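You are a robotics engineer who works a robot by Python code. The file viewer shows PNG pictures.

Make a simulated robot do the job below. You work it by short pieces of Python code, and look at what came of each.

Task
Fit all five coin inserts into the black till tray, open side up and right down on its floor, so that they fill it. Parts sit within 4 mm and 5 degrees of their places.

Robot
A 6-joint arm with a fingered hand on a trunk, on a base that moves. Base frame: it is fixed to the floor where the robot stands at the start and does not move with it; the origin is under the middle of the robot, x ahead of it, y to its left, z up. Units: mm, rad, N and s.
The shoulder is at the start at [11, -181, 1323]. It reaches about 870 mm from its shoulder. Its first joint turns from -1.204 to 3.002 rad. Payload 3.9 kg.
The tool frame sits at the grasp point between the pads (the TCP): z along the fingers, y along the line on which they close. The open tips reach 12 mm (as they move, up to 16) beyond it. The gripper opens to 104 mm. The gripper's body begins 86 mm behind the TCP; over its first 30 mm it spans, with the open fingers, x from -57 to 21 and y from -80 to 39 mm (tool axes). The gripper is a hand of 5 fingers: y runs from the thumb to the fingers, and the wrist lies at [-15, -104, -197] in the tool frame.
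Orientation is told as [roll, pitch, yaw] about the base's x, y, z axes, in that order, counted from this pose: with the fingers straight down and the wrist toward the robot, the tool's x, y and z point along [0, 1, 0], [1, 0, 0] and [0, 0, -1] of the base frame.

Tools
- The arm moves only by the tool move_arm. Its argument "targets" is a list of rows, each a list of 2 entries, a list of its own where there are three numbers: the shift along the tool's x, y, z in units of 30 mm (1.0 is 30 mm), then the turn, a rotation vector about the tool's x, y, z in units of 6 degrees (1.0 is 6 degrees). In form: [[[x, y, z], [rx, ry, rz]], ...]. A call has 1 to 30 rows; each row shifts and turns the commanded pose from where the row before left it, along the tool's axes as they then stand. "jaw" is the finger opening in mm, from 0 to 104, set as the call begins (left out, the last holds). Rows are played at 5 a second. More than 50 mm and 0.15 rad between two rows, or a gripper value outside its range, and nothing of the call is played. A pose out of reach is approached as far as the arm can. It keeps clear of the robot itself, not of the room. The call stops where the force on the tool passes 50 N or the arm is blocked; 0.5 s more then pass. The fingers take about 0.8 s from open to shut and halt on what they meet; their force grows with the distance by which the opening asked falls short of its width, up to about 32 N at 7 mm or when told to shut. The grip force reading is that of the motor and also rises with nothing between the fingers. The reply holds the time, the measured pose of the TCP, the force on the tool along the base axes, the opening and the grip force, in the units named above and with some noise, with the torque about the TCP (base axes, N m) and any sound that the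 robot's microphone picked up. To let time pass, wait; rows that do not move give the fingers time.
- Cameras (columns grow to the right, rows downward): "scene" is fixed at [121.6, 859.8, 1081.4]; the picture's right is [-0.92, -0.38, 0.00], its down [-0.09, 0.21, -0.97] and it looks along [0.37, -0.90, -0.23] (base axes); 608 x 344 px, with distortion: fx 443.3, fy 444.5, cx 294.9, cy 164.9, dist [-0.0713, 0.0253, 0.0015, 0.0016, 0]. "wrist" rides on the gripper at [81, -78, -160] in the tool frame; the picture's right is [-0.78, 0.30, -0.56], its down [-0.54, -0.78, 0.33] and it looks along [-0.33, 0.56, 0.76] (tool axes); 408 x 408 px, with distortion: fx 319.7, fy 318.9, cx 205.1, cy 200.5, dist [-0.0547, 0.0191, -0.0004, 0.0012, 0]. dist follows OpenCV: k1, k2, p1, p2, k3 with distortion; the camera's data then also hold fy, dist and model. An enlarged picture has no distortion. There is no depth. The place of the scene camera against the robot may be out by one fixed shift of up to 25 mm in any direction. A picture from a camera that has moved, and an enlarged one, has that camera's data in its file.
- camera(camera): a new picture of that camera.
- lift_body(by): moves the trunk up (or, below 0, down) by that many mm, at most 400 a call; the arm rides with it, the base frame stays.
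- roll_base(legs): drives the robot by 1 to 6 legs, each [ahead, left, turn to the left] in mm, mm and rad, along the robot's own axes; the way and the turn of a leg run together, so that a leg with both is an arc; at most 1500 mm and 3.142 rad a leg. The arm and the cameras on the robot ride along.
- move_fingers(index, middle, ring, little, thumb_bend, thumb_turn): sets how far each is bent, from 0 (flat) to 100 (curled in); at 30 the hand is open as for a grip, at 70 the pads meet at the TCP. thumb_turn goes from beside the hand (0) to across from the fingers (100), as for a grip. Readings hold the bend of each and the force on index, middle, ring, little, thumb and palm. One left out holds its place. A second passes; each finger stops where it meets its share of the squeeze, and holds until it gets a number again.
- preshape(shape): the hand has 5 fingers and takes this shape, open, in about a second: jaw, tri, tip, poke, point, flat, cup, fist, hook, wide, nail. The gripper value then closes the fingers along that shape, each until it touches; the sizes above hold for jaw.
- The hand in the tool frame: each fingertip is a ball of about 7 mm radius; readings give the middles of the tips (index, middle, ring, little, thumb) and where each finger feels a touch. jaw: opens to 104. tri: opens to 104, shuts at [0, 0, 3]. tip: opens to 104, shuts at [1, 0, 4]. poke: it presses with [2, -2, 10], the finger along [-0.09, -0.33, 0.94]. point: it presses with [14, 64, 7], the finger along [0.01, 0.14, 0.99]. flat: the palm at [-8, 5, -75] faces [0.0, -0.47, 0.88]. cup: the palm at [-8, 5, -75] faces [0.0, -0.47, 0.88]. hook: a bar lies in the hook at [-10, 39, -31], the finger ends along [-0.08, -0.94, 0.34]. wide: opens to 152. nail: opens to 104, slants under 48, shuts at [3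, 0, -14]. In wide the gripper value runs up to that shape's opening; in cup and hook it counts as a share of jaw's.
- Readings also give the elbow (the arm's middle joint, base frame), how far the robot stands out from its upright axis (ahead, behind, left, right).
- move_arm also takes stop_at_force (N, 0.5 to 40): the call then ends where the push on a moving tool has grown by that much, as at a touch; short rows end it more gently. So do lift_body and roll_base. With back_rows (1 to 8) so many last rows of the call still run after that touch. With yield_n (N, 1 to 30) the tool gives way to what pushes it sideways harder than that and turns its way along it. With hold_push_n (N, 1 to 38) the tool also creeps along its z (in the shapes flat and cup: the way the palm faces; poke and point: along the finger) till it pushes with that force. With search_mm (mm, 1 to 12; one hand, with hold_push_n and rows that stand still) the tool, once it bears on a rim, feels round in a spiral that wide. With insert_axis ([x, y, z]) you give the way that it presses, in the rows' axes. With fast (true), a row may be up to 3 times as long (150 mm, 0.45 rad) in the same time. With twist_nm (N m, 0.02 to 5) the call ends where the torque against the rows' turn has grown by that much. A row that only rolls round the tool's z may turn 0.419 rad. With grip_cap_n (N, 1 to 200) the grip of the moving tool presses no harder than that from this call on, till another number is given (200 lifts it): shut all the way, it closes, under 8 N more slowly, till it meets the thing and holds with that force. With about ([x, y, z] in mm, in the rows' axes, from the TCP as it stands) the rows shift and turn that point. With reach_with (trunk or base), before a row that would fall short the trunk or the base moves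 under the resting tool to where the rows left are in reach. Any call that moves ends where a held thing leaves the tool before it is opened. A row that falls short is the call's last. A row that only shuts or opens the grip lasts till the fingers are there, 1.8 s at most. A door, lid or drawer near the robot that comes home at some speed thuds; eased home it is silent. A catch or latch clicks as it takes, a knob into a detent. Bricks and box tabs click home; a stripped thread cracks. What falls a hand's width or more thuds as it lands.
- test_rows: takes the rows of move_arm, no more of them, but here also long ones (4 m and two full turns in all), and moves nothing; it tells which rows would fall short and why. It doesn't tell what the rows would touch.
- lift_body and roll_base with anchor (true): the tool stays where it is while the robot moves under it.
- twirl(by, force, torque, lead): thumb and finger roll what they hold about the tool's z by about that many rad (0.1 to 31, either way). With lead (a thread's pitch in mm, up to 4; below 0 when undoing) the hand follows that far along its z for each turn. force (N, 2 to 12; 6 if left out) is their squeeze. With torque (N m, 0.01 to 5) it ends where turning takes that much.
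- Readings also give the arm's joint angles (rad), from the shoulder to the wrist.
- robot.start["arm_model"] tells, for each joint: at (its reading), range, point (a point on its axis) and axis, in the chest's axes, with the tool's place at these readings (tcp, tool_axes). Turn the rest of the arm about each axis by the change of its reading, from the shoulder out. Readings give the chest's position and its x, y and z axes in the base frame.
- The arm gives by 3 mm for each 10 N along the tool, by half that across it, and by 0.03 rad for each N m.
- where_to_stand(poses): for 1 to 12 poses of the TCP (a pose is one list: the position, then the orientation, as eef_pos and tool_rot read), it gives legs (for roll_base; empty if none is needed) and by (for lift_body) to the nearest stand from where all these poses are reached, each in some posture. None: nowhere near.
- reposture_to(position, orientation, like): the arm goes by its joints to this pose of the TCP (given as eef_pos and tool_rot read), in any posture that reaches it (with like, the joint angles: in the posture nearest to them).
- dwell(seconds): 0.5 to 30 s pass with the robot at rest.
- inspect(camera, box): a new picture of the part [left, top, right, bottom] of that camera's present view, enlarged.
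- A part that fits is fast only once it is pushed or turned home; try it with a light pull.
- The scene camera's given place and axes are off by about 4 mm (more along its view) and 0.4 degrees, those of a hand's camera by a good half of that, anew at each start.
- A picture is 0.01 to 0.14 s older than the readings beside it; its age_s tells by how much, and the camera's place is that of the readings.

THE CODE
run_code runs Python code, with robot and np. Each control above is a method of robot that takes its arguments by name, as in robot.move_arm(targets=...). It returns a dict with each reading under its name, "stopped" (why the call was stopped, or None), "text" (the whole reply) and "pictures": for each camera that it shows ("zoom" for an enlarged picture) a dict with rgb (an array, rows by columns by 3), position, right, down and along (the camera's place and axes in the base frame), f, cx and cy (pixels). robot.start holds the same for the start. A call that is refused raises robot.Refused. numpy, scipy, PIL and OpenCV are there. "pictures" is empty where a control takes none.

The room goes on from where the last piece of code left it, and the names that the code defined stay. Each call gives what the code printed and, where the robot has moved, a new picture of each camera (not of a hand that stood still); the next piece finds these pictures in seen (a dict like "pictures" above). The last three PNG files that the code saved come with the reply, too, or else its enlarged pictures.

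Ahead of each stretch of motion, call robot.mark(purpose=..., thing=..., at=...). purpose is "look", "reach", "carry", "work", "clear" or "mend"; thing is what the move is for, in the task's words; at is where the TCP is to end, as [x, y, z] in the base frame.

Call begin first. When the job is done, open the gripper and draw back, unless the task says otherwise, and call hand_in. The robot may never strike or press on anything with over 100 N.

Request:
begin()

```text
The code runs in /workdir/runs/start0.
t: 0.0
eef_pos: [476.7, -328.4, 937.3]
tool_rot: [0.001, 0.003, 0.0]
contact_force: [0.3, 0.0, 0.1]
wrist_torque: [0.0, -0.01, -0.01]
width: 103.4
finger_force: 0.0
shape: jaw
bend: [30.0, 30.0, 30.0, 30.0, 30.0, 97.0]
finger forces: [0.0, 0.0, 0.1, 0.1, 0.0, 0.1]
fingertips: [[5.9, 58.1, 3.3], [-10.9, 59.7, 4.2], [-29.0, 60.2, 0.6], [-42.8, 57.2, -19.5], [-0.5, -58.8, 1.7]]
joint angles: [-1.096, 2.351, 0.0, 1.77, -0.37, -0.346, 2.705]
elbow: [232.4, -416.6, 1401.8]
trunk travel left (down, up): [-425.0, 32.0]
robot x, y, heading: [-0.5, -0.5, 0.0]
stands out: [552.0, 284.0, 284.0, 493.0]
chest position: [-28.1, -4.6, 1322.7]
chest axes: [[1.0, 0.0, -0.0045], [0.0, 1.0, 0.0034], [0.0045, -0.0034, 1.0]]
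at 0 s; pictures: scene, wrist
```

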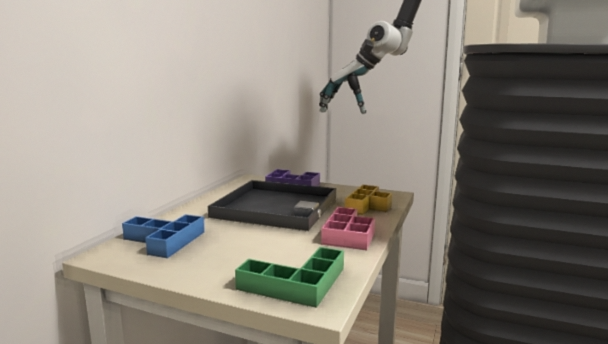

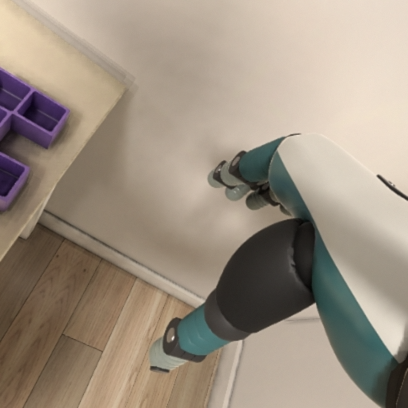

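```python
import numpy as np, cv2, json
from PIL import Image
print({k:(v if k!='pictures' else None) for k,v in robot.start.items() if k not in('text',)})
for c,p in robot.start['pictures'].items():
    print(c,{k:v for k,v in p.items() if k!='rgb'})
Z={}
for n,b in dict(all=[50,140,430,344],tray=[200,160,350,245],right=[300,170,410,260]).items():
    r=robot.inspect(camera='scene',box=b)
    p=r['pictures']['zoom'];Z[n]=p
    print(n,p['rgb'].shape,{k:v for k,v in p.items() if k!='rgb'})
    Image.fromarray(p['rgb']).save(f'z_{n}.png')
```

```text
{'stopped': None, 't': 0.0, 'eef_pos': [476.7, -328.4, 937.3], 'tool_rot': [0.001, 0.003, 0.0], 'contact_force': [0.3, 0.0, 0.1], 'wrist_torque': [0.0, -0.01, -0.01], 'width': 103.4, 'finger_force': 0.0, 'shape': 'jaw', 'bend': [30.0, 30.0, 30.0, 30.0, 30.0, 97.0], 'finger forces': [0.0, 0.0, 0.1, 0.1, 0.0, 0.1], 'fingertips': [[5.9, 58.1, 3.3], [-10.9, 59.7, 4.2], [-29.0, 60.2, 0.6], [-42.8, 57.2, -19.5], [-0.5, -58.8, 1.7]], 'joint angles': [-1.096, 2.351, 0.0, 1.77, -0.37, -0.346, 2.705], 'elbow': [232.4, -416.6, 1401.8], 'trunk travel left (down, up)': [-425.0, 32.0], 'robot x, y, heading': [-0.5, -0.5, 0.0], 'stands out': [552.0, 284.0, 284.0, 493.0], 'chest position': [-28.1, -4.6, 1322.7], 'chest axes': [[1.0, 0.0, -0.0045], [0.0, 1.0, 0.0034], [0.0045, -0.0034, 1.0]], 'pictures': None, 'arm_model': {'at': [-1.09642, 2.35009, 0.0, 1.77046, -0.36914, -0.34558, 2.70526], 'range': [[-1.15192, 2.96706], [-0.40143, 2.56563], [0.0, 0.0], [0.03491, 2.51327], [-2.86234, 2.86234], [-2.00713, 2.00713], [-3.00197, 3.00197]], 'point': [[38.6, -107.1, 1.4], [38.6, -176.8, 1.7], [100.7, -247.3, 33.9], [259.1, -411.9, 82.4], [311.6, -419.4, -4.1], [399.2, -334.9, -181.5], [432.5, -335.1, -225.3]], 'axis': [[0.0, -1.0, 0.0034], [-0.4577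, 0.003, 0.8891], [0.0, 0.0, 0.0], [0.6325, 0.7039, 0.3232], [0.3247, 0.1379, -0.9357], [0.3362, 0.9079, 0.2505], [0.6051, -0.0044, -0.7962]], 'slides': [False, False, False, False, False, False, False], 'tcp': [504.5, -321.0, -378.4], 'tool_axes': [[-0.0003, 1.0, -0.0057], [1.0, 0.0003, 0.0041], [0.0041, -0.0057, -1.0]]}}
scene {'position': array([ 121.6,  859.8, 1081.4]), 'right': array([-0.9234, -0.3838,  0.    ]), 'down': array([-0.0884,  0.2126, -0.9731]), 'along': array([ 0.3735, -0.8986, -0.2303]), 'f': 443.3, 'cx': 294.9, 'cy': 164.9, 'fy': 444.5, 'dist': array([-0.0713,  0.0253,  0.0015,  0.0016,  0.    ]), 'model': 'radial', 'age_s': 0.028}
wrist {'position': array([ 397.2, -247.6, 1098.2]), 'right': array([ 0.297 , -0.7767,  0.5554]), 'down': array([-0.7776, -0.5344, -0.3315]), 'along': array([ 0.5542, -0.3334, -0.7626]), 'f': 319.7, 'cx': 205.1, 'cy': 200.5, 'fy': 318.9, 'dist': array([-0.0547,  0.0191, -0.0004,  0.0012,  0.    ]), 'model': 'radial', 'age_s': 0.037}
all (346, 608, 3) {'position': array([ 121.6,  859.8, 1081.4]), 'right': array([-0.9234, -0.3838,  0.    ]), 'down': array([-0.0884,  0.2126, -0.9731]), 'along': array([ 0.3735, -0.8986, -0.2303]), 'f': 691.7, 'cx': 394.2, 'cy': 56.0, 'age_s': 0.028}
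tray (346, 608, 3) {'position': array([ 121.6,  859.8, 1081.4]), 'right': array([-0.9234, -0.3838,  0.    ]), 'down': array([-0.0884,  0.2126, -0.9731]), 'along': array([ 0.3735, -0.8986, -0.2303]), 'f': 1787.8, 'cx': 385.1, 'cy': 20.8, 'age_s': 0.028}
right (346, 608, 3) {'position': array([ 121.6,  859.8, 1081.4]), 'right': array([-0.9234, -0.3838,  0.    ]), 'down': array([-0.0884,  0.2126, -0.9731]), 'along': array([ 0.3735, -0.8986, -0.2303]), 'f': 1696.9, 'cx': 72.7, 'cy': -19.5, 'age_s': 0.028}
at 0 s; pictures: z_all.png, z_tray.png, z_right.png
```

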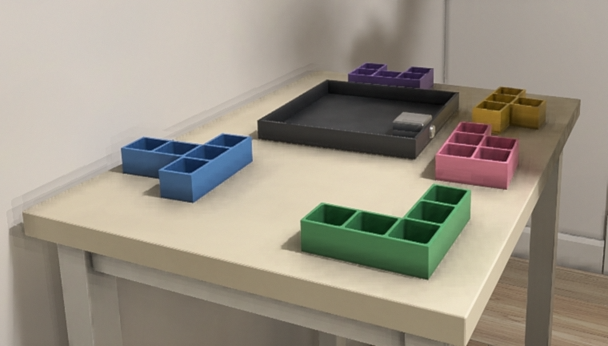

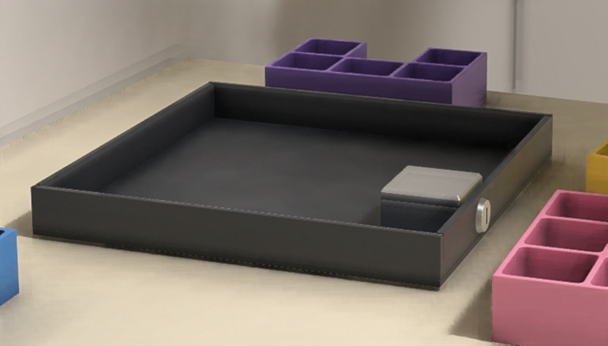

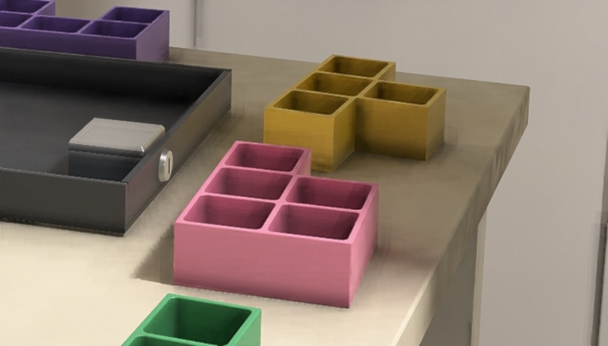

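```python
def zoom(n,cam,b,scale=2):
    r=robot.inspect(camera=cam,box=b)
    p=r['pictures']['zoom'];Z[n]=p
    print(n,p['rgb'].shape,p['f'],p['cx'],p['cy'])
    im=Image.fromarray(p['rgb']); im=im.resize((im.width*scale,im.height*scale),Image.LANCZOS); im.save(f'z_{n}.png')
    return p
zoom('green','scene',[228,240,352,310])
zoom('blue','scene',[112,203,216,262])
zoom('purple','scene',[245,150,345,207])
```

```text
green (346, 608, 3) 2157.9 328.5 -364.8
blue (346, 608, 3) 2526.2 1059.3 -215.5
purple (346, 608, 3) 2690.9 303.3 90.3
at 0 s; pictures: z_green.png, z_blue.png, z_purple.png
```

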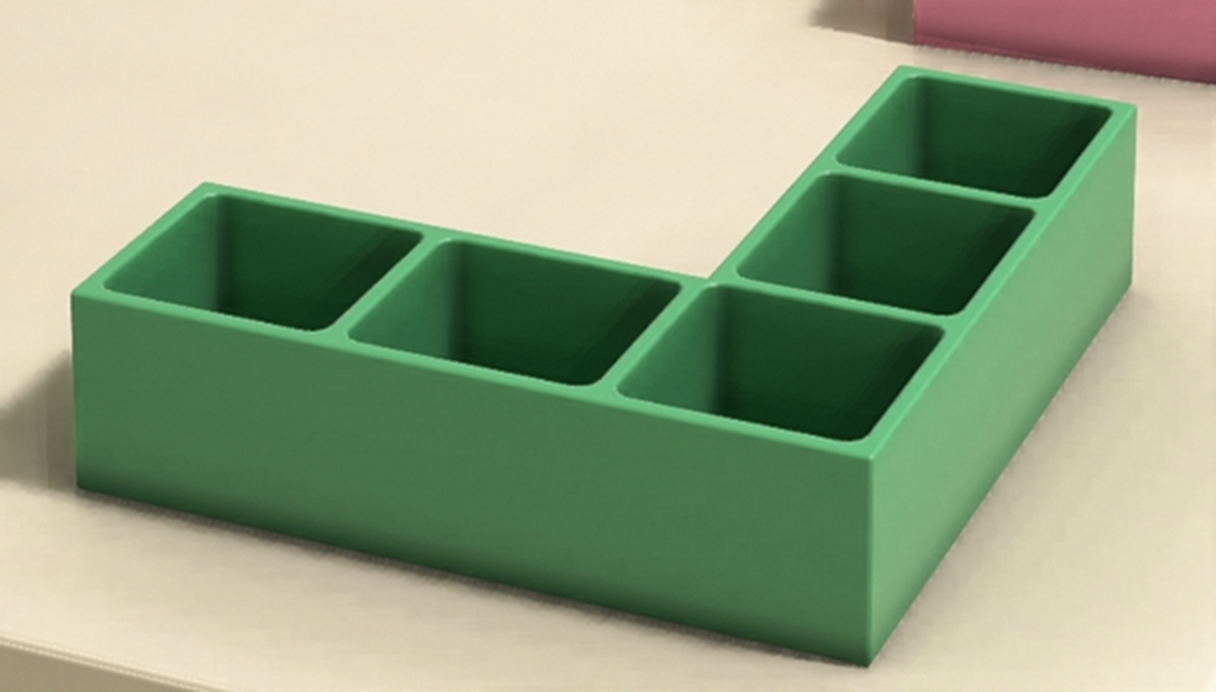

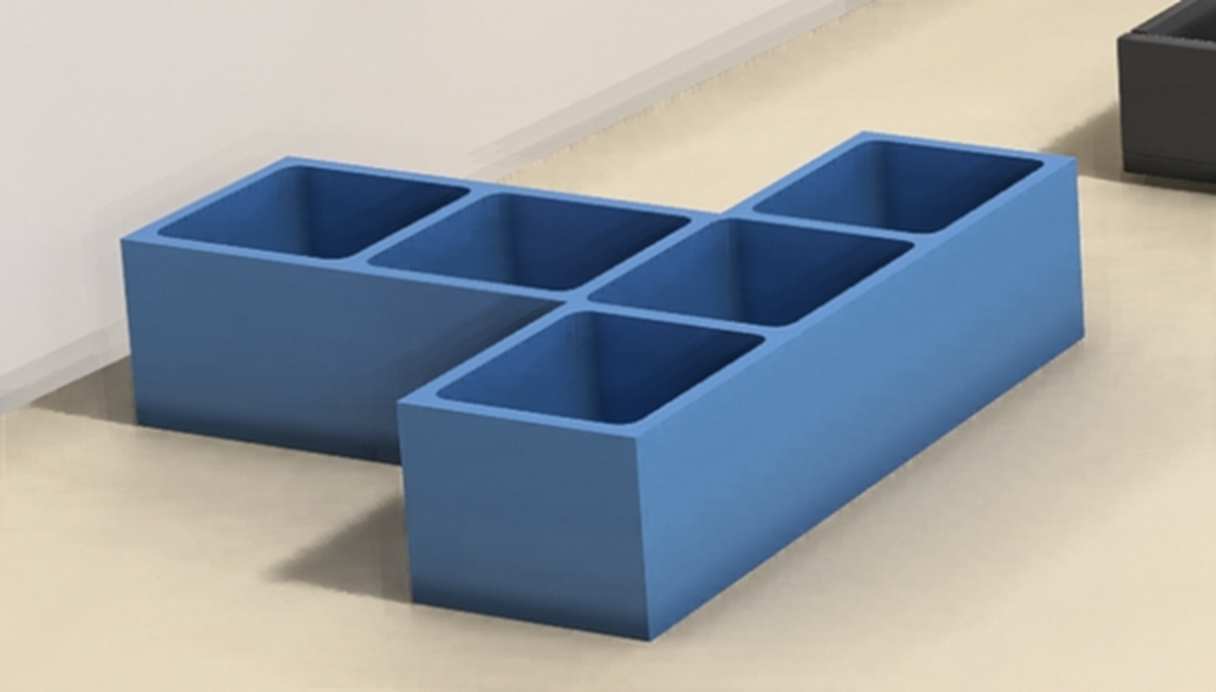

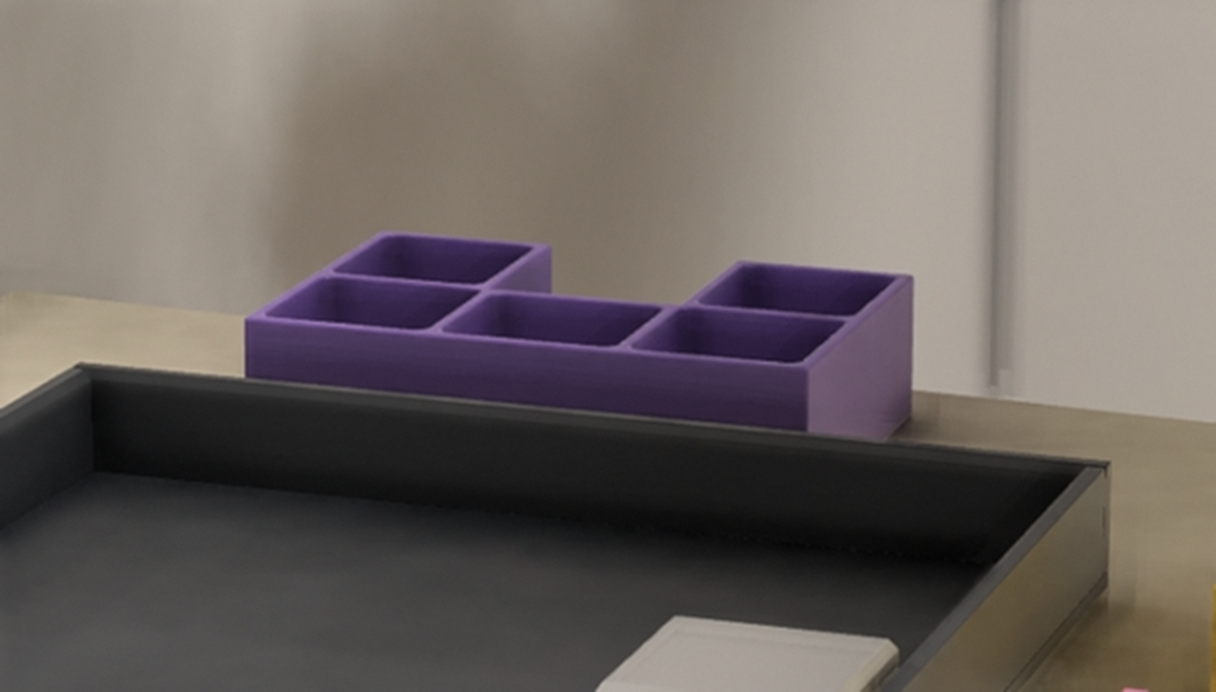

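```python
zoom('pink','scene',[300,198,400,255])
zoom('yellow','scene',[320,170,420,227])
zoom('wpurple','wrist',[0,60,160,220])
```

```text
pink (346, 608, 3) 2673.8 -29.8 -199.1
yellow (346, 608, 3) 2679.4 -151.7 -30.6
wpurple (408, 408, 3) 784.9 518.7 357.1
at 0 s; pictures: z_pink.png, z_yellow.png, z_wpurple.png
```

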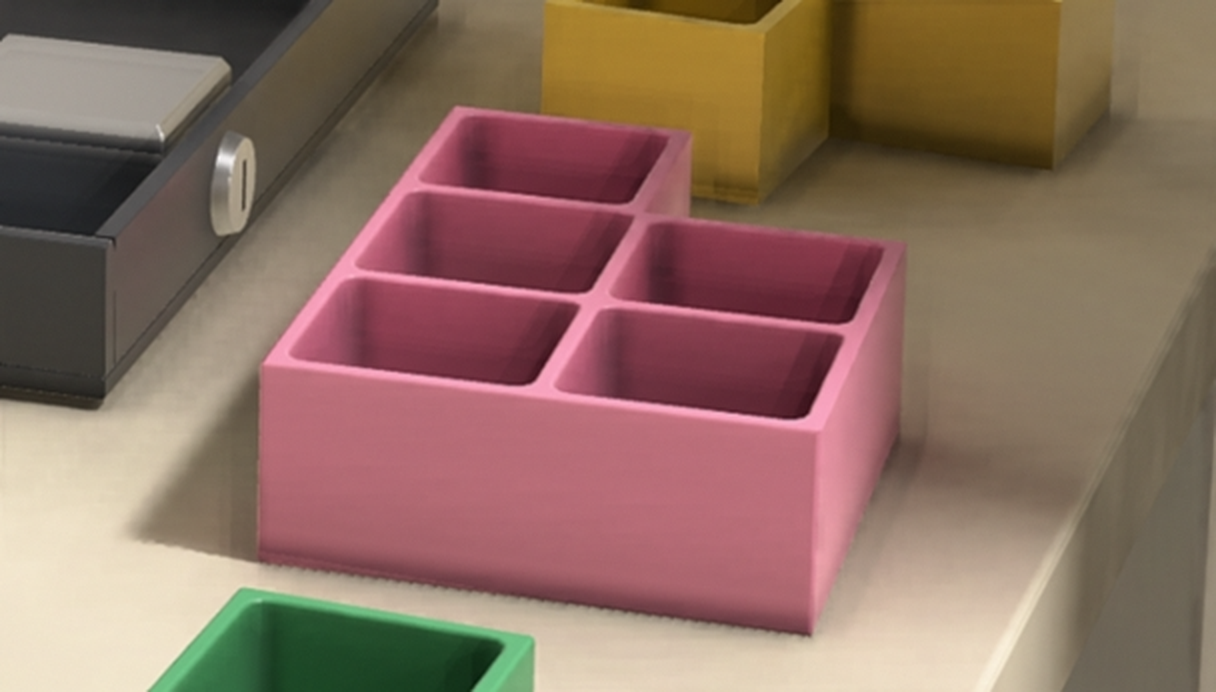

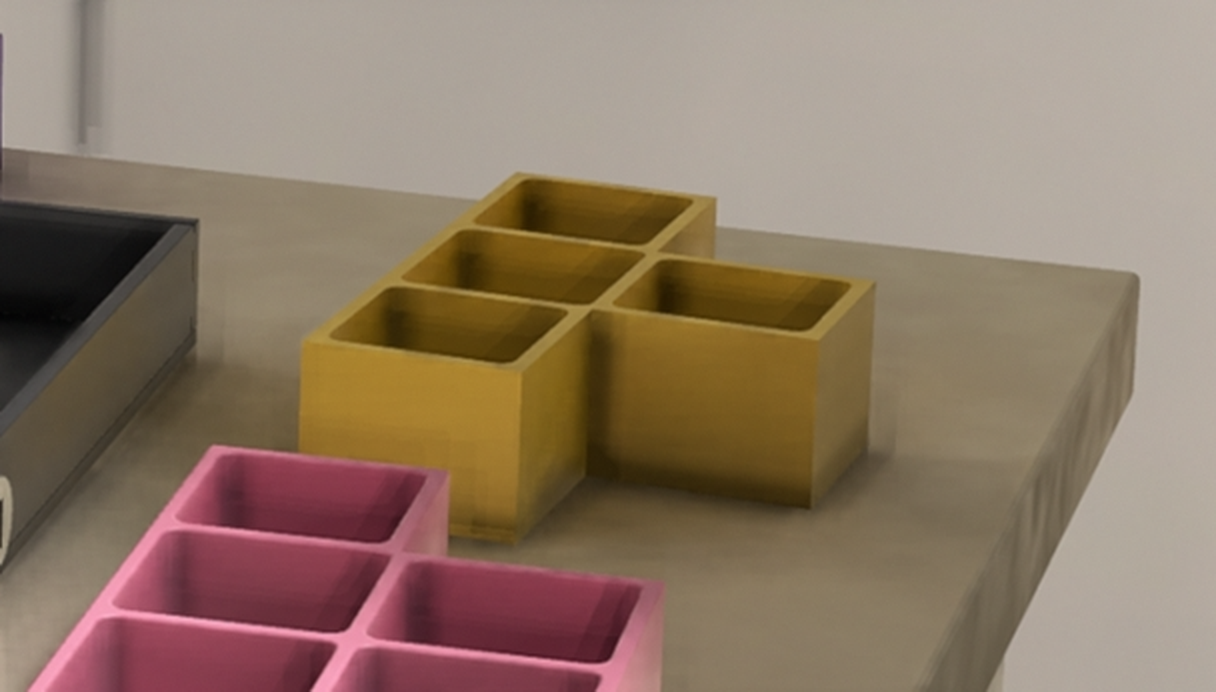

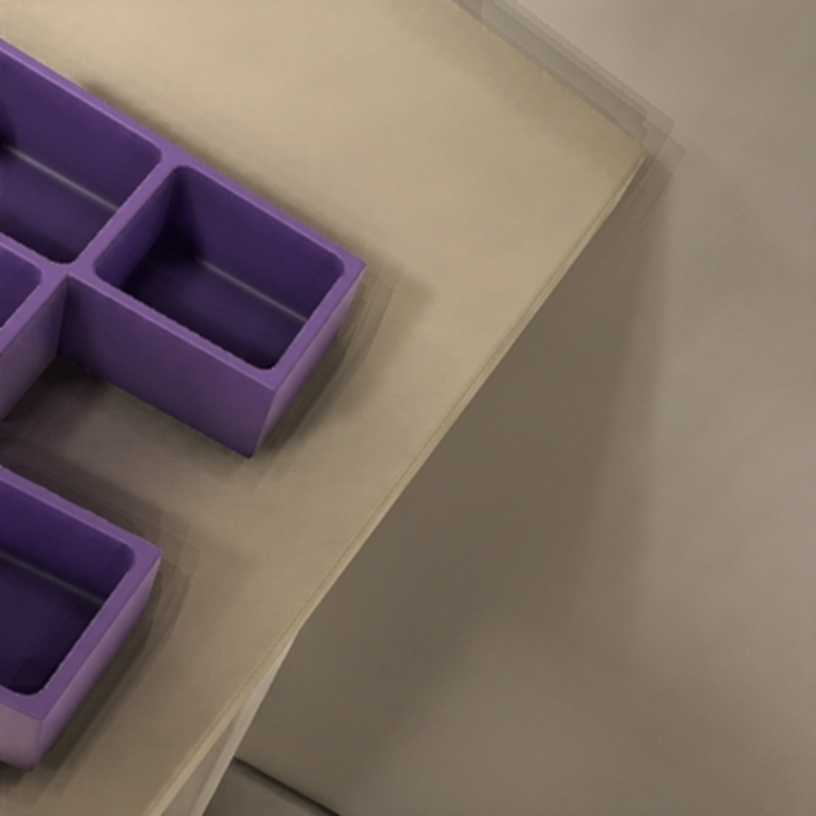

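```python
zoom('tray','scene',[202,165,342,244])
zoom('hand','scene',[290,40,420,125])
zoom('all','scene',[50,140,430,344])
```

```text
tray (346, 608, 3) 1916.6 404.0 1.1
hand (346, 608, 3) 1778.2 60.5 505.3
all (346, 608, 3) 691.7 394.2 56.0
at 0 s; pictures: z_tray.png, z_hand.png, z_all.png
```

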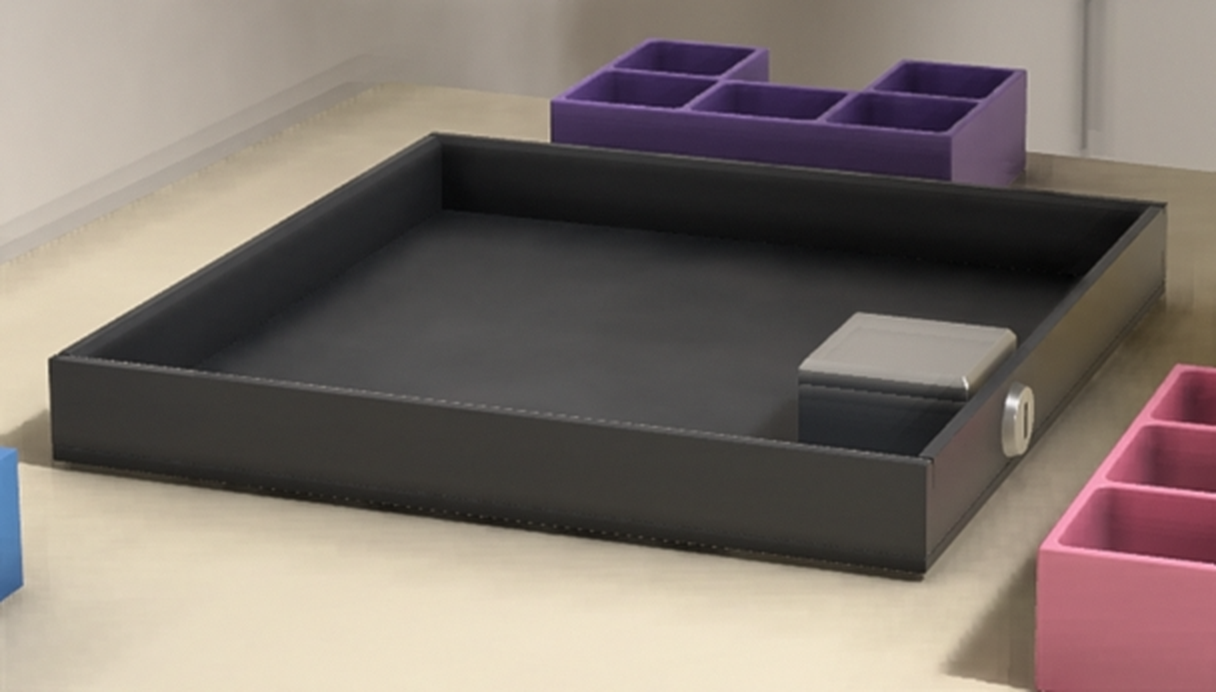

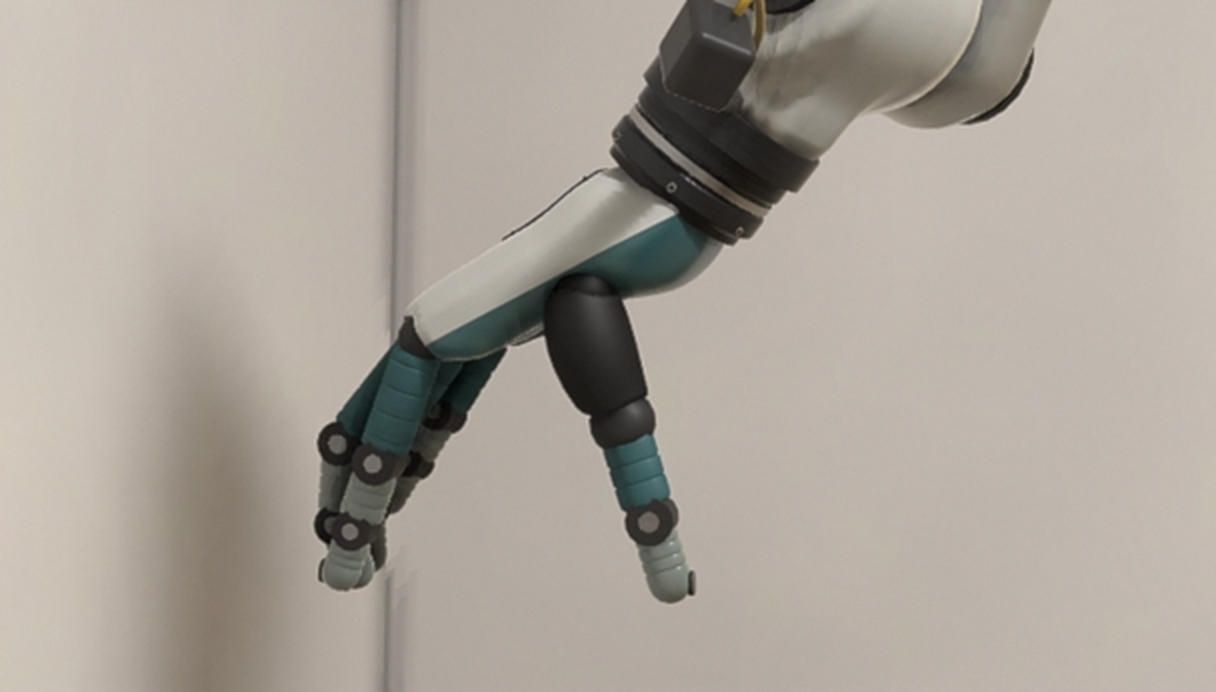

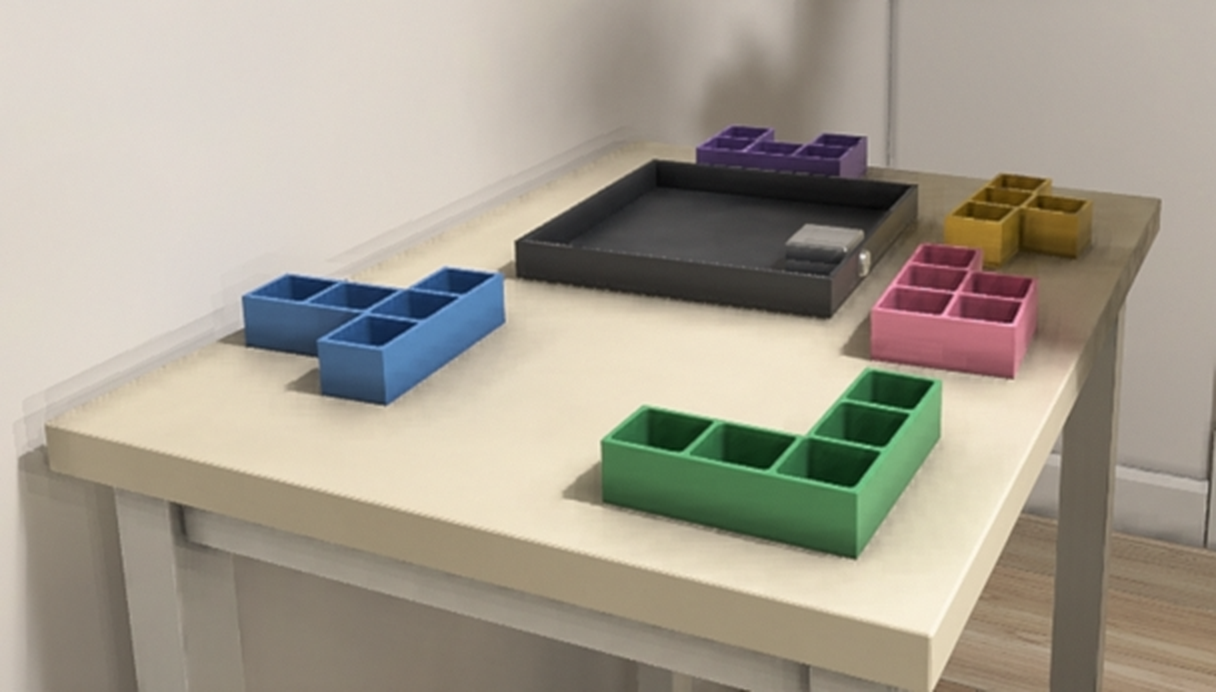

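```python
def ray(p,u,v,s=2):
    u=(u+0.5)/s-0.5; v=(v+0.5)/s-0.5
    if 'dist' in p:
        K=np.array([[p['f'],0,p['cx']],[0,p['fy'],p['cy']],[0,0,1]])
        x,y=cv2.undistortPoints(np.array([[[u,v]]],float),K,np.array(p['dist']))[0,0]
    else:
        x=(u-p['cx'])/p['f'];y=(v-p['cy'])/p['f']
    d=x*np.array(p['right'])+y*np.array(p['down'])+np.array(p['along'])
    return np.array(p['position'],float),d/np.linalg.norm(d)
def onz(p,u,v,z,s=2):
    o,d=ray(p,u,v,s);return o+d*(z-o[2])/d[2]
def tri(rays):
    A=0;b=0
    for o,d in rays:
        M=np.eye(3)-np.outer(d,d);A=A+M;b=b+M@o
    X=np.linalg.solve(A,b)
    return X,[np.linalg.norm(np.cross(X-o,d)) for o,d in rays]
np.set_printoptions(precision=2,suppress=True,linewidth=160)
for a,b in [((383,233),(364,264)),((551,246),(275,390)),((742,262),(161,550)),((913,277),(42,722)),((490,292),(68,277))]:
    print(tri([ray(Z['purple'],*a),ray(Z['wpurple'],*b)]))
print('tablecorner',tri([ray(Z['tray'],385,83),ray(Z['wpurple'],646,150)]))
# fingertips
ee=np.array(robot.start['eef_pos'])
def proj(p,X,s=1):
    X=np.atleast_2d(X)-np.array(p['position'])
    x=X@p['right'];y=X@p['down'];z=X@p['along'];x=x/z;y=y/z
    if 'dist' in p:
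        k1,k2,p1,p2,k3=p['dist'];r2=x*x+y*y;k=1+k1*r2+k2*r2**2+k3*r2**3
        x,y=x*k+2*p1*x*y+p2*(r2+2*x*x),y*k+p1*(r2+2*y*y)+2*p2*x*y
    u=p['f']*x+p['cx'];v=p.get('fy',p['f'])*y+p['cy']
    return (np.stack([u,v],1)+0.5)*s-0.5
R0=np.array([[0,1,0],[1,0,0],[0,0,-1.]]).T
print(proj(Z['hand'],ee+np.array(robot.start['fingertips'])@R0.T,2))
```

```text
(array([ 614.92, -196.2 ,  794.16]), [np.float64(0.3614742769361459), np.float64(0.3614742769363221)])
(array([ 575.98, -199.16,  794.5 ]), [np.float64(0.9040816269724569), np.float64(0.9040816269723551)])
(array([ 532.82, -202.3 ,  794.59]), [np.float64(1.68789604975), np.float64(1.687896049749852)])
(array([ 494.3 , -205.29,  794.06]), [np.float64(1.525147444023268), np.float64(1.5251474440232091)])
(array([ 572.87, -159.1 ,  793.8 ]), [np.float64(0.7281513859446889), np.float64(0.7281513859447429)])
tablecorner (array([ 724.46, -224.83,  761.92]), [np.float64(0.3948804067845443), np.float64(0.39488040678454567)])
[[326.85 600.35]
 [338.23 597.54]
 [353.58 582.07]
 [374.64 522.95]
 [657.18 609.14]]
at 0 s; pictures: none, as the robot has not moved
```

```python
from scipy.optimize import least_squares
from scipy.spatial.transform import Rotation as Rot
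CELLS=dict(green=[(0,0),(1,0),(2,0),(0,-1),(0,-2)],
 blue=[(0,-1),(0,0),(0,1),(1,0),(2,0)],
 pink=[(0,1),(0,0),(0,-1),(-1,1),(-1,0)],
 yellow=[(0,-1),(0,0),(0,1),(-1,0)],
 purple=[(-1,0),(0,0),(1,0),(-1,-1),(1,-1)])
# (cell i,j, sx, sy, top?, pic,u,v)
OBS=dict(
green=[(2,0,1,1,1,'green',72,291),(2,0,1,-1,1,'green',206,182),(0,0,1,-1,1,'green',708,277),(0,-2,1,-1,1,'green',899,66),(0,-2,-1,-1,1,'green',1137,104),(0,0,-1,1,1,'green',873,459),(2,0,1,1,0,'green',77,487),(0,0,-1,1,0,'green',869,666),(0,-2,-1,-1,0,'green',1131,285)],
blue=[(2,0,1,1,1,'blue',121,239),(2,0,1,-1,1,'blue',287,156),(0,0,1,-1,1,'blue',720,213),(0,-1,1,-1,1,'blue',862,131),(0,-1,-1,-1,1,'blue',1076,157),(0,1,-1,1,1,'blue',637,437),(0,1,1,1,1,'blue',398,403),(0,0,1,1,1,'blue',567,301),(2,0,1,1,0,'blue',138,424),(0,1,1,1,0,'blue',414,601),(0,1,-1,1,0,'blue',651,640),(0,-1,-1,-1,0,'blue',1085,336)],
pink=[(0,1,1,1,1,'pink',262,364),(0,-1,1,-1,1,'pink',456,107),(0,-1,-1,-1,1,'pink',690,131),(-1,0,-1,-1,1,'pink',907,243),(-1,1,-1,1,1,'pink',819,431),(0,1,1,1,0,'pink',258,560),(-1,1,-1,1,0,'pink',812,634)],
yellow=[(0,1,1,1,1,'yellow',303,341),(0,-1,1,-1,1,'yellow',518,173),(0,-1,-1,-1,1,'yellow',717,197),(-1,0,-1,-1,1,'yellow',876,282),(-1,0,-1,1,1,'yellow',818,339),(0,1,-1,1,1,'yellow',521,372),(0,1,-1,1,0,'yellow',516,542),(-1,0,-1,1,0,'yellow',811,507)],
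purple=[(1,0,1,1,1,'purple',246,319),(1,-1,1,-1,1,'purple',383,233),(1,-1,-1,-1,1,'purple',551,246),(-1,-1,1,-1,1,'purple',742,262),(-1,-1,-1,-1,1,'purple',913,277),(-1,0,-1,1,1,'purple',807,368),
 (1,-1,1,-1,1,'wpurple',364,264),(1,-1,-1,-1,1,'wpurple',275,390),(-1,-1,1,-1,1,'wpurple',161,550),(-1,-1,-1,-1,1,'wpurple',42,722),(1,0,-1,-1,1,'wpurple',68,277),(1,-1,-1,-1,0,'wpurple',251,457)])
TR=[(1,1,1,50,358),(1,-1,1,432,133),(-1,-1,1,1167,204),(-1,1,1,930,460),(1,1,0,54,462),(-1,1,0,924,577),(-1,-1,0,1164,292)]
names=list(CELLS)
def adj(p,dt,dr):
    q=dict(p);R=Rot.from_rotvec(dr).as_matrix()
    q['position']=np.array(p['position'])+dt
    for k in('right','down','along'):q[k]=R@np.array(p[k])
    return q
def R2(a):return np.array([[np.cos(a),-np.sin(a)],[np.sin(a),np.cos(a)]])
def res(x):
    zt,c,g,h,W,L,H=x[:7];ds=x[7:10];rs=x[10:13];dw=x[13:16];rw=x[16:19];r=[]
    cam=lambda n: adj(Z[n],dw,rw) if n[0]=='w' else adj(Z[n],ds,rs)
    for k,n in enumerate(names):
        px,py,a=x[19+3*k:22+3*k]
        for i,j,sx,sy,t,pic,u,v in OBS[n]:
            q=R2(a)@np.array([i*c+sx*(c/2-g),j*c+sy*(c/2-g)])+[px,py]
            r+=list((proj(cam(pic),[*q,zt+t*h],2)[0]-[u,v])/2)
    px,py,a=x[34:37]
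    for sx,sy,t,u,v in TR:
        q=R2(a)@np.array([sx*W/2,sy*L/2])+[px,py]
        r+=list((proj(cam('tray'),[*q,zt+t*H],2)[0]-[u,v])/2)
    ft=ee+np.array(robot.start['fingertips'])@R0.T
    r+=list((proj(cam('hand'),ft[0],2)[0]-[343,569])/4)+list((proj(cam('hand'),ft[4],2)[0]-[667,580])/4)
    r+=list(ds/15)+list(rs/0.005)+list(dw/2.5)+list(rw/0.004)
    return np.array(r)
x0=np.r_[755,40,0.5,32,210,210,28,np.zeros(12),350,350,0,550,300,0,380,130,0,380,-60,0,550,-140,0,520,30,0]
s=least_squares(res,x0);x=s.x;X0=x.copy()
print('rms',np.sqrt(np.mean(s.fun**2)),np.abs(s.fun).max())
print('zt,c,g,h,W,L,H',x[:7]);print(x[7:10],np.degrees(x[10:13]),x[13:16],np.degrees(x[16:19]))
for k,n in enumerate(names+['tray']):print(n,x[19+3*k:21+3*k],np.degrees(x[21+3*k]))
print('sd',np.sqrt(np.diag(np.linalg.inv(s.jac.T@s.jac))))
ct=adj(Z['tray'],x[7:10],x[10:13])
for zz in (26,30,33):
  print(zz,[R2(-x[36])@(onz(ct,u,v,x[0]+zz)[:2]-x[34:36]) for u,v in [(799,369),(857,313),(1015,331),(968,388)]])
ca=adj(Z['all'],x[7:10],x[10:13])
print([onz(ca,u,v,x[0]) for u,v in [(46,424),(932,636),(1160,199),(628,141)]])
```

```text
rms 0.6335533100230363 1.9786783783335977
zt,c,g,h,W,L,H [750.55  41.77   0.71  31.29 220.   219.63  26.4 ]
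[  0.47  12.08 -11.59] [-0.16  0.12  0.04] [-1.76 -0.46 -1.08] [ 0.03  0.25 -0.02]
green [317.92 352.2 ] -0.150853534190633
blue [603.41 267.11] 4.125850269723706
pink [346.34 108.03] 4.1383309035663185
yellow [348.91 -74.83] -3.6370342880283264
purple [ 553.84 -137.4 ] 4.084396108129214
tray [521.96  18.32] 3.5845133488314844
sd [ 2.33  0.41  0.08  0.33  2.19  2.46  0.46  5.33 10.58  1.74  0.    0.    0.    1.5   2.45  1.81  0.    0.    0.    2.89  5.88  0.    3.11  5.09  0.    2.06
  4.    0.    1.61  3.07  0.    1.86  2.67  0.    2.03  3.42  0.  ]
26 [array([-61.5 ,  57.06]), array([-60.88,  11.3 ]), array([-101.93,   11.96]), array([-103.39,   56.89])]
30 [array([-65.38,  68.24]), array([-64.76,  23.11]), array([-105.25,   23.76]), array([-106.69,   68.08])]
33 [array([-68.28,  76.62]), array([-67.68,  31.96]), array([-107.75,   32.61]), array([-109.17,   76.47])]
[array([725.27, 413.51, 750.55]), array([252.61, 412.11, 750.55]), array([ 255.27, -221.8 ,  750.55]), array([ 736.51, -217.8 ,  750.55])]
at 0 s; pictures: none, as the robot has not moved
```

```python
def rotc(c,k):
    for _ in range(k%4): c=(-c[1],c[0])
    return c
free={(i,j) for i in range(-2,3) for j in range(-2,3)}-{(-2,1)}
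sols=[]
def solve(fr,rem,cur):
    if not rem: sols.append(dict(cur));return
    n=rem[0]
    for k in range(4):
        cs=[rotc(c,k) for c in CELLS[n]]
        for i in range(-2,3):
            for j in range(-2,3):
                s_={(a+i,b+j) for a,b in cs}
                if s_<=fr:
                    cur[n]=(k,i,j);solve(fr-s_,rem[1:],cur);del cur[n]
solve(free,names,{})
for so in sols:
    print(so)
    G={(-2,1):'#'}
    for n,(k,i,j) in so.items():
        for c in CELLS[n]:
            a,b=rotc(c,k);G[(a+i,b+j)]=dict(green='G',blue='B',pink='P',yellow='Y',purple='U')[n]
    for i in range(2,-3,-1):print(' '.join(G[(i,j)] for j in range(2,-3,-1)))
```

```text
{'green': (1, -2, -2), 'blue': (3, -1, 2), 'pink': (3, 1, 1), 'yellow': (3, 0, -1), 'purple': (3, 2, -1)}
P P U U U
P P U Y U
B P Y Y G
B B B Y G
B # G G G
at 0 s; pictures: none, as the robot has not moved
```

```python
SOL=sols[0]
AM=robot.start['arm_model']
q0=np.array(AM['at']);QR=np.array(AM['range']);PT=np.array(AM['point']);AX=np.array(AM['axis'])
T0=np.array(AM['tcp']);TA=np.array(AM['tool_axes']).T
def fk(q,full=False):
    R=np.eye(3);t=np.zeros(3);pts=[]
    for i in range(7):
        pts.append(R@PT[i]+t)
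        if i==2: continue
        Ri=Rot.from_rotvec(AX[i]/np.linalg.norm(AX[i])*(q[i]-q0[i])).as_matrix()
        t=R@(PT[i]-Ri@PT[i])+t;R=R@Ri
    if full:return R@T0+t,R@TA,np.array(pts)
    return R@T0+t,R@TA
def Rtool(rpy): return Rot.from_euler('xyz',rpy).as_matrix()@R0
CH0=np.array(robot.start['chest position'])
idx=[0,1,3,4,5,6]
def ik(p,R,chest,seed,head=0):
    Rc=Rot.from_euler('z',head).as_matrix()
    p=Rc.T@(p-chest);R=Rc.T@R
    def f(v):
        q=np.zeros(7);q[idx]=v;a,b=fk(q)
        return np.r_[(a-p),200*Rot.from_matrix(b@R.T).as_rotvec()]
    s=least_squares(f,np.clip(seed[idx],QR[idx,0]+1e-3,QR[idx,1]-1e-3),bounds=(QR[idx,0],QR[idx,1]),max_nfev=60)
    q=np.zeros(7);q[idx]=s.x
    return q,np.linalg.norm(s.fun)
print(fk(q0)[0]+CH0)
zg=775
P=dict(
 pu_pick=([554,-137],4),pu_place=([608,-18],-86),
 pu_pick2=([554,-137],184),pu_place2=([608,-18],94),
 ye_pick=([349,-75],86),ye_place=([525,-23],4),
 pi_pick=([346,108],94),pi_place=([561,63],4),
 bl_pickbar=([603,267],94),bl_placebar=([475,99],4),
 bl_pickstem=([645,270],4),bl_placestem=([477,57],-86),
 gr_pick0=([360,352],0),gr_place90=([441,-29],94),
 gr_pickm90=([318,310],-90),gr_place0=([485,-68],4))
for n,(xy,yw) in P.items():
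    try:
        r=robot.where_to_stand(poses=[[[*xy,zg],[0,0,float(np.radians(yw))]]])
    except Exception as e:
        r=robot.where_to_stand(poses=[[*xy,zg,0,0,float(np.radians(yw))]])
    print(n,r['text'])
```

```text
[ 476.4 -325.6  944.3]
pu_pick legs: [[75.0, 75.0, 0.0]]
by: 0.0
pu_place legs: [[0.0, 150.0, 0.0], [0.0, 0.0, 0.262]]
by: -200.0
pu_pick2 legs: [[0.0, 0.0, 0.524]]
by: -300.0
pu_place2 legs: [[0.0, 0.0, 0.262]]
by: -300.0
ye_pick legs: []
by: 0.0
ye_place legs: [[0.0, 75.0, 0.0], [0.0, 0.0, 0.262]]
by: 0.0
pi_pick legs: [[0.0, 150.0, 0.0]]
by: 0.0
pi_place legs: [[0.0, 0.0, 0.524]]
by: -100.0
bl_pickbar legs: [[0.0, 75.0, 0.0], [0.0, 0.0, 0.524]]
by: -300.0
bl_placebar legs: [[0.0, 0.0, 0.524]]
by: 0.0
bl_pickstem legs: [[0.0, 0.0, 0.524]]
by: -300.0
bl_placestem legs: [[0.0, 150.0, 0.0], [0.0, 0.0, 0.262]]
by: -100.0
gr_pick0 legs: [[-75.0, 300.0, 0.0], [0.0, 0.0, 0.524]]
by: 0.0
gr_place90 legs: []
by: -100.0
gr_pickm90 legs: [[-75.0, 525.0, 0.0]]
by: 0.0
gr_place0 legs: [[0.0, 150.0, 0.0]]
by: 0.0
at 0 s; pictures: scene, wrist
```

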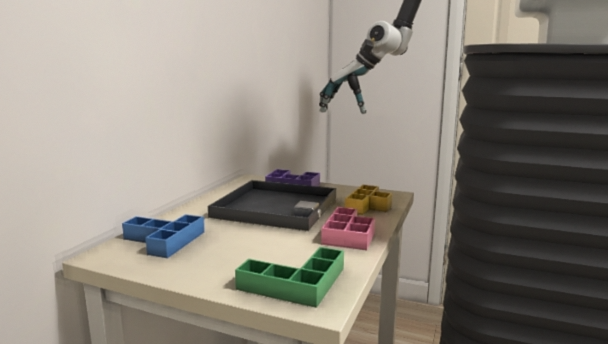

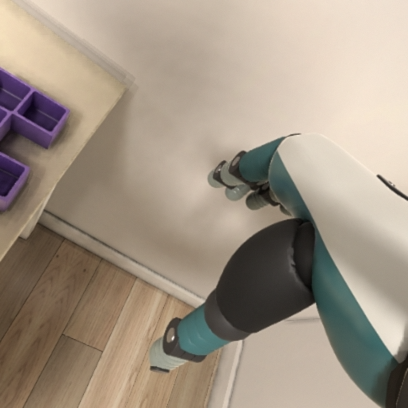

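```python
import time
def rodr(a,t):
    K=np.array([[0,-a[2],a[1]],[a[2],0,-a[0]],[-a[1],a[0],0]])
    return np.eye(3)+np.sin(t)*K+(1-np.cos(t))*K@K
AXn=[a/np.linalg.norm(a) if np.linalg.norm(a)>0 else a for a in AX]
def fkJ(q):
    R=np.eye(3);t=np.zeros(3);ps=[];as_=[]
    for i in idx:
        ps.append(R@PT[i]+t);as_.append(R@AXn[i])
        Ri=rodr(AXn[i],q[i]-q0[i]);t=R@(PT[i]-Ri@PT[i])+t;R=R@Ri
    p=R@T0+t;as_=np.array(as_);ps=np.array(ps)
    return p,R@TA,np.vstack([np.cross(as_,p-ps).T,200*as_.T]),ps
def ik(p,R,chest,seed,head=0,it=30):
    Rc=rodr([0,0,1],head);p=Rc.T@(np.array(p)-chest);R=Rc.T@R;q=seed.copy()
    for _ in range(it):
        a,b,J,ps=fkJ(q);e=np.r_[p-a,200*cv2.Rodrigues(R@b.T)[0].ravel()]
        if np.linalg.norm(e)<0.3:break
        d=J.T@np.linalg.solve(J@J.T+100*np.eye(6),e);d*=min(1,0.4/np.abs(d).max())
        q[idx]=np.clip(q[idx]+d,QR[idx,0],QR[idx,1])
    return q,np.linalg.norm(e),np.linalg.svd(J)[1][-1]
def marg(q):return np.minimum(q-QR[:,0],QR[:,1]-q)[idx].min()
def follow(p0,y0,q,p1,y1,chest,head,n=6):
    for t in np.linspace(0,1,n+1)[1:]:
        q,e,sv=ik(np.array(p0)*(1-t)+np.array(p1)*t,Rtool([0,0,np.radians(y0*(1-t)+y1*t)]),chest,q,head)
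    return q,e,sv
def evalstand(bx,by,hd,dz,keys,verbose=False):
    Rc=rodr([0,0,1],hd);chest=Rc@CH0+[bx,by,dz+7]
    ph=Rc@np.array([476,-250,0])+[bx,by,0];ph[2]=937+dz*0.5
    qh,e,sv=ik(ph,Rtool([0,0,hd]),chest,q0,hd)
    out={}
    for k in keys:
        xy,yw=P[k];q,e,sv=follow(ph,np.degrees(hd),qh,[*xy,zg],yw,chest,hd,4)
        q2,e2,sv2=ik([*xy,zg+70],Rtool([0,0,np.radians(yw)]),chest,q,hd)
        out[k]=(max(e,e2),min(marg(q),marg(q2)),min(sv,sv2))
        if verbose:print(k,q,np.array(out[k]))
    return out
t=time.time()
for st in [(0,150,0,-100),(0,300,0,-150),(0,250,0.26,-150)]:
    print(st);evalstand(*st,list(P),True)
print(time.time()-t)
```

```text
(0, 150, 0, -100)
pu_pick [-1.15  2.57  0.    1.35 -0.77 -0.25  3.  ] [174.88   0.     6.58]
pu_place [-1.15  2.57  0.    1.6   2.05 -0.43  3.  ] [407.17   0.    23.27]
pu_pick2 [-1.15  2.57  0.    0.69 -2.86 -1.4   2.9 ] [354.8    0.    37.64]
pu_place2 [-1.15  2.57  0.    1.03 -2.52 -0.76  3.  ] [370.57   0.    68.66]
ye_pick [-1.15  2.57  0.    1.64 -2.16 -0.59  3.  ] [135.15   0.    63.79]
ye_place [-1.15  2.57  0.    1.66 -0.31 -0.52  3.  ] [181.38   0.    44.77]
pi_pick [-1.15  2.57  0.    1.77 -1.58 -0.69  3.  ] [226.67   0.    52.07]
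pi_place [-1.15  2.57  0.    1.67 -0.13 -0.55  3.  ] [272.29   0.    53.3 ]
bl_pickbar [-1.15  2.57  0.    1.37 -1.71 -0.47  3.  ] [500.97   0.    39.8 ]
bl_placebar [-1.15  2.57  0.    1.97 -0.03 -0.83  3.  ] [265.87   0.    84.97]
bl_pickstem [-1.15  2.57  0.    1.72  0.21 -0.57  3.  ] [509.29   0.    59.57]
bl_placestem [-1.15  2.57  0.    2.04  0.91 -0.47  3.  ] [247.5    0.    46.87]
gr_pick0 [-1.15  2.57  0.    2.38  0.18 -1.    3.  ] [450.47   0.    65.43]
gr_place90 [-1.15  2.57  0.    1.44 -2.22 -0.66  3.  ] [206.17   0.    69.09]
gr_pickm90 [-1.15  2.57  0.    2.43  0.26 -0.81  3.  ] [415.42   0.    60.33]
gr_place0 [-1.15  2.57  0.    1.72 -0.4  -0.55  3.  ] [133.08   0.    48.36]
(0, 300, 0, -150)
pu_pick [-1.15  2.57  0.    1.21 -2.6  -0.13  3.  ] [447.63   0.    21.36]
pu_place [-1.15  2.57  0.    1.42  1.98 -0.6   2.62] [273.14   0.    32.92]
pu_pick2 [-1.15  2.57  0.    0.03  0.16  2.01 -0.7 ] [470.09   0.    11.14]
pu_place2 [-1.15  2.57  0.    0.69 -2.71 -1.15  3.  ] [345.87   0.    40.52]
ye_pick [-1.12  2.39  0.    1.51 -2.81 -0.8   3.  ] [281.66   0.    12.5 ]
ye_place [-1.15  2.57  0.    1.43 -0.98 -0.2   3.  ] [114.72   0.     1.84]
pi_pick [-1.15  2.57  0.    1.76 -2.2  -0.6   3.  ] [112.15   0.    66.89]
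pi_place [-1.15  2.57  0.    1.47 -0.6  -0.24  3.  ] [117.26   0.     7.5 ]
bl_pickbar [-1.15  2.57  0.    1.3  -2.22 -0.58  3.  ] [380.9    0.    59.94]
bl_placebar [-1.15  2.57  0.    1.86 -0.29 -0.56  2.96] [69.98  0.   55.96]
bl_pickstem [-1.15  2.57  0.    1.55 -0.03 -0.36  3.  ] [343.38   0.    33.97]
bl_placestem [-1.15  2.57  0.    2.    1.38 -0.51  3.  ] [252.13   0.    21.26]
gr_pick0 [-1.15  2.57  0.    2.41  0.13 -1.04  3.  ] [293.01   0.    62.61]
gr_place90 [-1.15  2.57  0.    1.25 -2.65 -0.93  3.  ] [188.96   0.    72.48]
gr_pickm90 [-1.15  2.57  0.    2.5   0.29 -0.79  3.  ] [290.65   0.    61.34]
gr_place0 [-1.15  2.42  0.    1.48 -1.16 -0.2   3.  ] [109.02   0.     4.35]
(0, 250, 0.26, -150)
pu_pick [-1.08  1.99  0.    1.42 -0.86 -0.08  3.  ] [33.93  0.    0.12]
pu_place [-1.15  2.57  0.    1.48  1.93 -0.7   2.65] [154.05   0.    38.95]
pu_pick2 [-1.15  2.42  0.    0.65 -0.34  1.55 -0.41] [267.96   0.    31.98]
pu_place2 [-1.15  2.57  0.    0.86 -2.67 -1.08  3.  ] [301.39   0.    51.85]
ye_pick [-0.74  1.75  0.    1.85  2.46 -0.6  -1.64] [77.71  0.35  0.76]
ye_place [-1.12  2.11  0.    1.78 -0.25 -0.41  2.51] [ 0.18  0.03 37.27]
pi_pick [-1.11  2.57  0.    1.89 -2.18 -0.46  3.  ] [167.55   0.    52.71]
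pi_place [-1.15  2.48  0.    1.73 -0.17 -0.44  2.81] [31.53  0.   46.71]
bl_pickbar [-1.15  2.57  0.    1.24 -2.32 -0.59  3.  ] [320.95   0.    63.61]
bl_placebar [-1.15  2.48  0.    2.06 -0.09 -0.76  2.72] [20.07  0.   78.38]
bl_pickstem [-1.15  2.57  0.    1.53  0.17 -0.35  3.  ] [248.24   0.    42.37]
bl_placestem [-1.15  2.57  0.    2.07  1.48 -0.61  3.  ] [154.75   0.    32.57]
gr_pick0 [-1.15  2.57  0.    2.38  0.21 -0.96  3.  ] [247.71   0.    65.1 ]
gr_place90 [-1.1   2.35  0.    1.51 -2.79 -0.76  3.  ] [283.68   0.    12.26]
gr_pickm90 [-1.15  2.57  0.    2.49  0.34 -0.71  3.  ] [306.25   0.    61.15]
gr_place0 [-0.98  1.75  0.    1.89 -0.05 -0.44  1.95] [65.48  0.17 19.34]
3.8155744075775146
at 0 s; pictures: none, as the robot has not moved
```

```python
rng=np.random.default_rng(0)
def allik(p,R,chest,hd,n=40):
    S=[]
    for _ in range(n):
        sd=rng.uniform(QR[:,0],QR[:,1]);q,e,sv=ik(p,R,chest,sd,hd,40)
        if e<1 and not any(np.abs(q-s_[0]).max()<0.05 for s_ in S):S.append((q,sv))
    return sorted(S,key=lambda s_:(round(s_[0][0],1),s_[0][5]))
for bx,by,hd,dz in [(0,250,0,-100),(0,250,0.5,-200)]:
    chest=rodr([0,0,1],hd)@CH0+[bx,by,dz+7];print((bx,by,hd,dz))
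    for k,(xy,yw) in P.items():
        print(' ',k)
        for q,sv in allik([*xy,zg],Rtool([0,0,np.radians(yw)]),chest,hd):print('     ',q[idx],round(marg(q),2),round(sv), (rodr([0,0,1],hd)@fkJ(q)[3][2]+chest).round())
```

```text
(0, 250, 0, -100)
  pu_pick
      [ 0.39  0.39  1.32  0.48 -1.09 -0.19] 0.79 91 [154. -58. 960.]
      [ 0.41  0.59  1.04 -2.34  0.94  2.7 ] 0.3 70 [ 148. -117.  992.]
  pu_place
      [ 0.92 -0.1   0.34 -0.73 -1.34  1.78] 0.3 26 [ 291.  102. 1057.]
      [ 0.86  0.06  0.71  2.54  1.5  -1.66] 0.32 39 [ 281.   50. 1039.]
  pu_pick2
  pu_place2
  ye_pick
      [ 0.    0.72  1.77  1.37 -1.57 -1.32] 0.43 73 [  42. -151.  984.]
      [ 0.05  0.76  1.33 -1.73  1.53  1.42] 0.47 80 [  53. -159.  993.]
  ye_place
      [ 0.25  0.14  1.59  0.19 -1.2  -0.07] 0.55 100 [121.  20. 922.]
      [ 0.26  0.45  1.44 -2.61  1.07  3.  ] 0.01 85 [116. -76. 952.]
  pi_pick
      [ 0.07  0.07  1.95  0.78 -1.95 -1.32] 0.06 75 [ 63.  46. 904.]
      [ 0.09  0.33  1.61 -2.16  1.71  1.61] 0.3 108 [ 70. -39. 923.]
  pi_place
      [ 0.36 -0.09  1.44 -0.04 -1.16 -0.06] 0.31 101 [155.  96. 933.]
  bl_pickbar
  bl_placebar
      [ 0.11 -0.24  1.77 -0.17 -1.23 -0.12] 0.16 95 [ 75. 145. 915.]
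  bl_pickstem
  bl_placestem
      [ 0.34 -0.12  1.59  2.35  1.81 -1.84] 0.2 103 [147. 108. 931.]
      [ 0.36 -0.32  1.25 -0.94 -1.63  1.56] 0.09 101 [150. 171. 948.]
  gr_pick0
  gr_place90
      [ 0.4   0.38  1.42  1.03 -1.85 -1.52] 0.16 83 [157. -55. 960.]
      [ 0.44  0.5   1.01 -2.07  1.72  1.27] 0.29 80 [161. -91. 982.]
  gr_pickm90
  gr_place0
      [ 0.12  0.31  1.72  0.34 -1.19 -0.02] 0.71 95 [ 78. -33. 922.]
(0, 250, 0.5, -200)
  pu_pick
  pu_place
      [-1.08  2.47  1.69  1.64 -0.93  2.73] 0.07 54 [ 407.   31. 1228.]
      [-1.13  2.43  1.26 -1.24  0.98 -0.9 ] 0.02 69 [ 410.   22. 1213.]
      [ 0.4   0.51  1.43 -0.19 -2.01  1.69] 0.0 80 [298.  22. 878.]
  pu_pick2
  pu_place2
      [ 0.39  1.    1.18  1.55 -1.64 -1.39] 0.37 45 [ 314. -102.  977.]
      [ 0.49  0.97  0.69 -1.69  1.66  1.31] 0.35 44 [327. -90. 982.]
  ye_pick
  ye_place
  pi_pick
  pi_place
      [-0.77  1.7   2.07  0.33 -0.75  1.75] 0.38 36 [ 298. -168. 1142.]
      [-0.8   2.19  1.87 -2.5   0.49 -1.22] 0.35 26 [ 364.  -65. 1245.]
      [-0.24  0.96  2.09  0.43 -1.21  0.92] 0.43 36 [ 212. -151.  942.]
      [-0.21  1.34  1.84 -2.33  0.96 -2.26] 0.53 40 [ 263. -181. 1053.]
  bl_pickbar
      [ 0.61  0.36  1.42  0.93 -1.73 -1.01] 0.28 86 [329.  90. 894.]
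      [ 0.64  0.49  1.03 -2.11  1.59  1.81] 0.42 82 [346.  53. 917.]
  bl_placebar
      [-0.82  1.57  2.34  0.17 -1.03  1.8 ] 0.17 28 [ 274. -184. 1112.]
      [-0.84  2.35  2.22 -2.75  0.78 -0.75] 0.11 28 [ 378.  -18. 1266.]
      [-0.39  0.8   2.35  0.21 -1.38  0.97] 0.16 27 [ 158. -141.  907.]
      [-0.38  1.49  2.18 -2.5   1.05 -1.83] 0.34 28 [ 270. -185. 1096.]
  bl_pickstem
      [ 0.5   0.05  1.51 -0.2  -1.42  0.39] 0.45 106 [267. 168. 855.]
  bl_placestem
  gr_pick0
  gr_place90
  gr_pickm90
  gr_place0
at 0 s; pictures: none, as the robot has not moved
```

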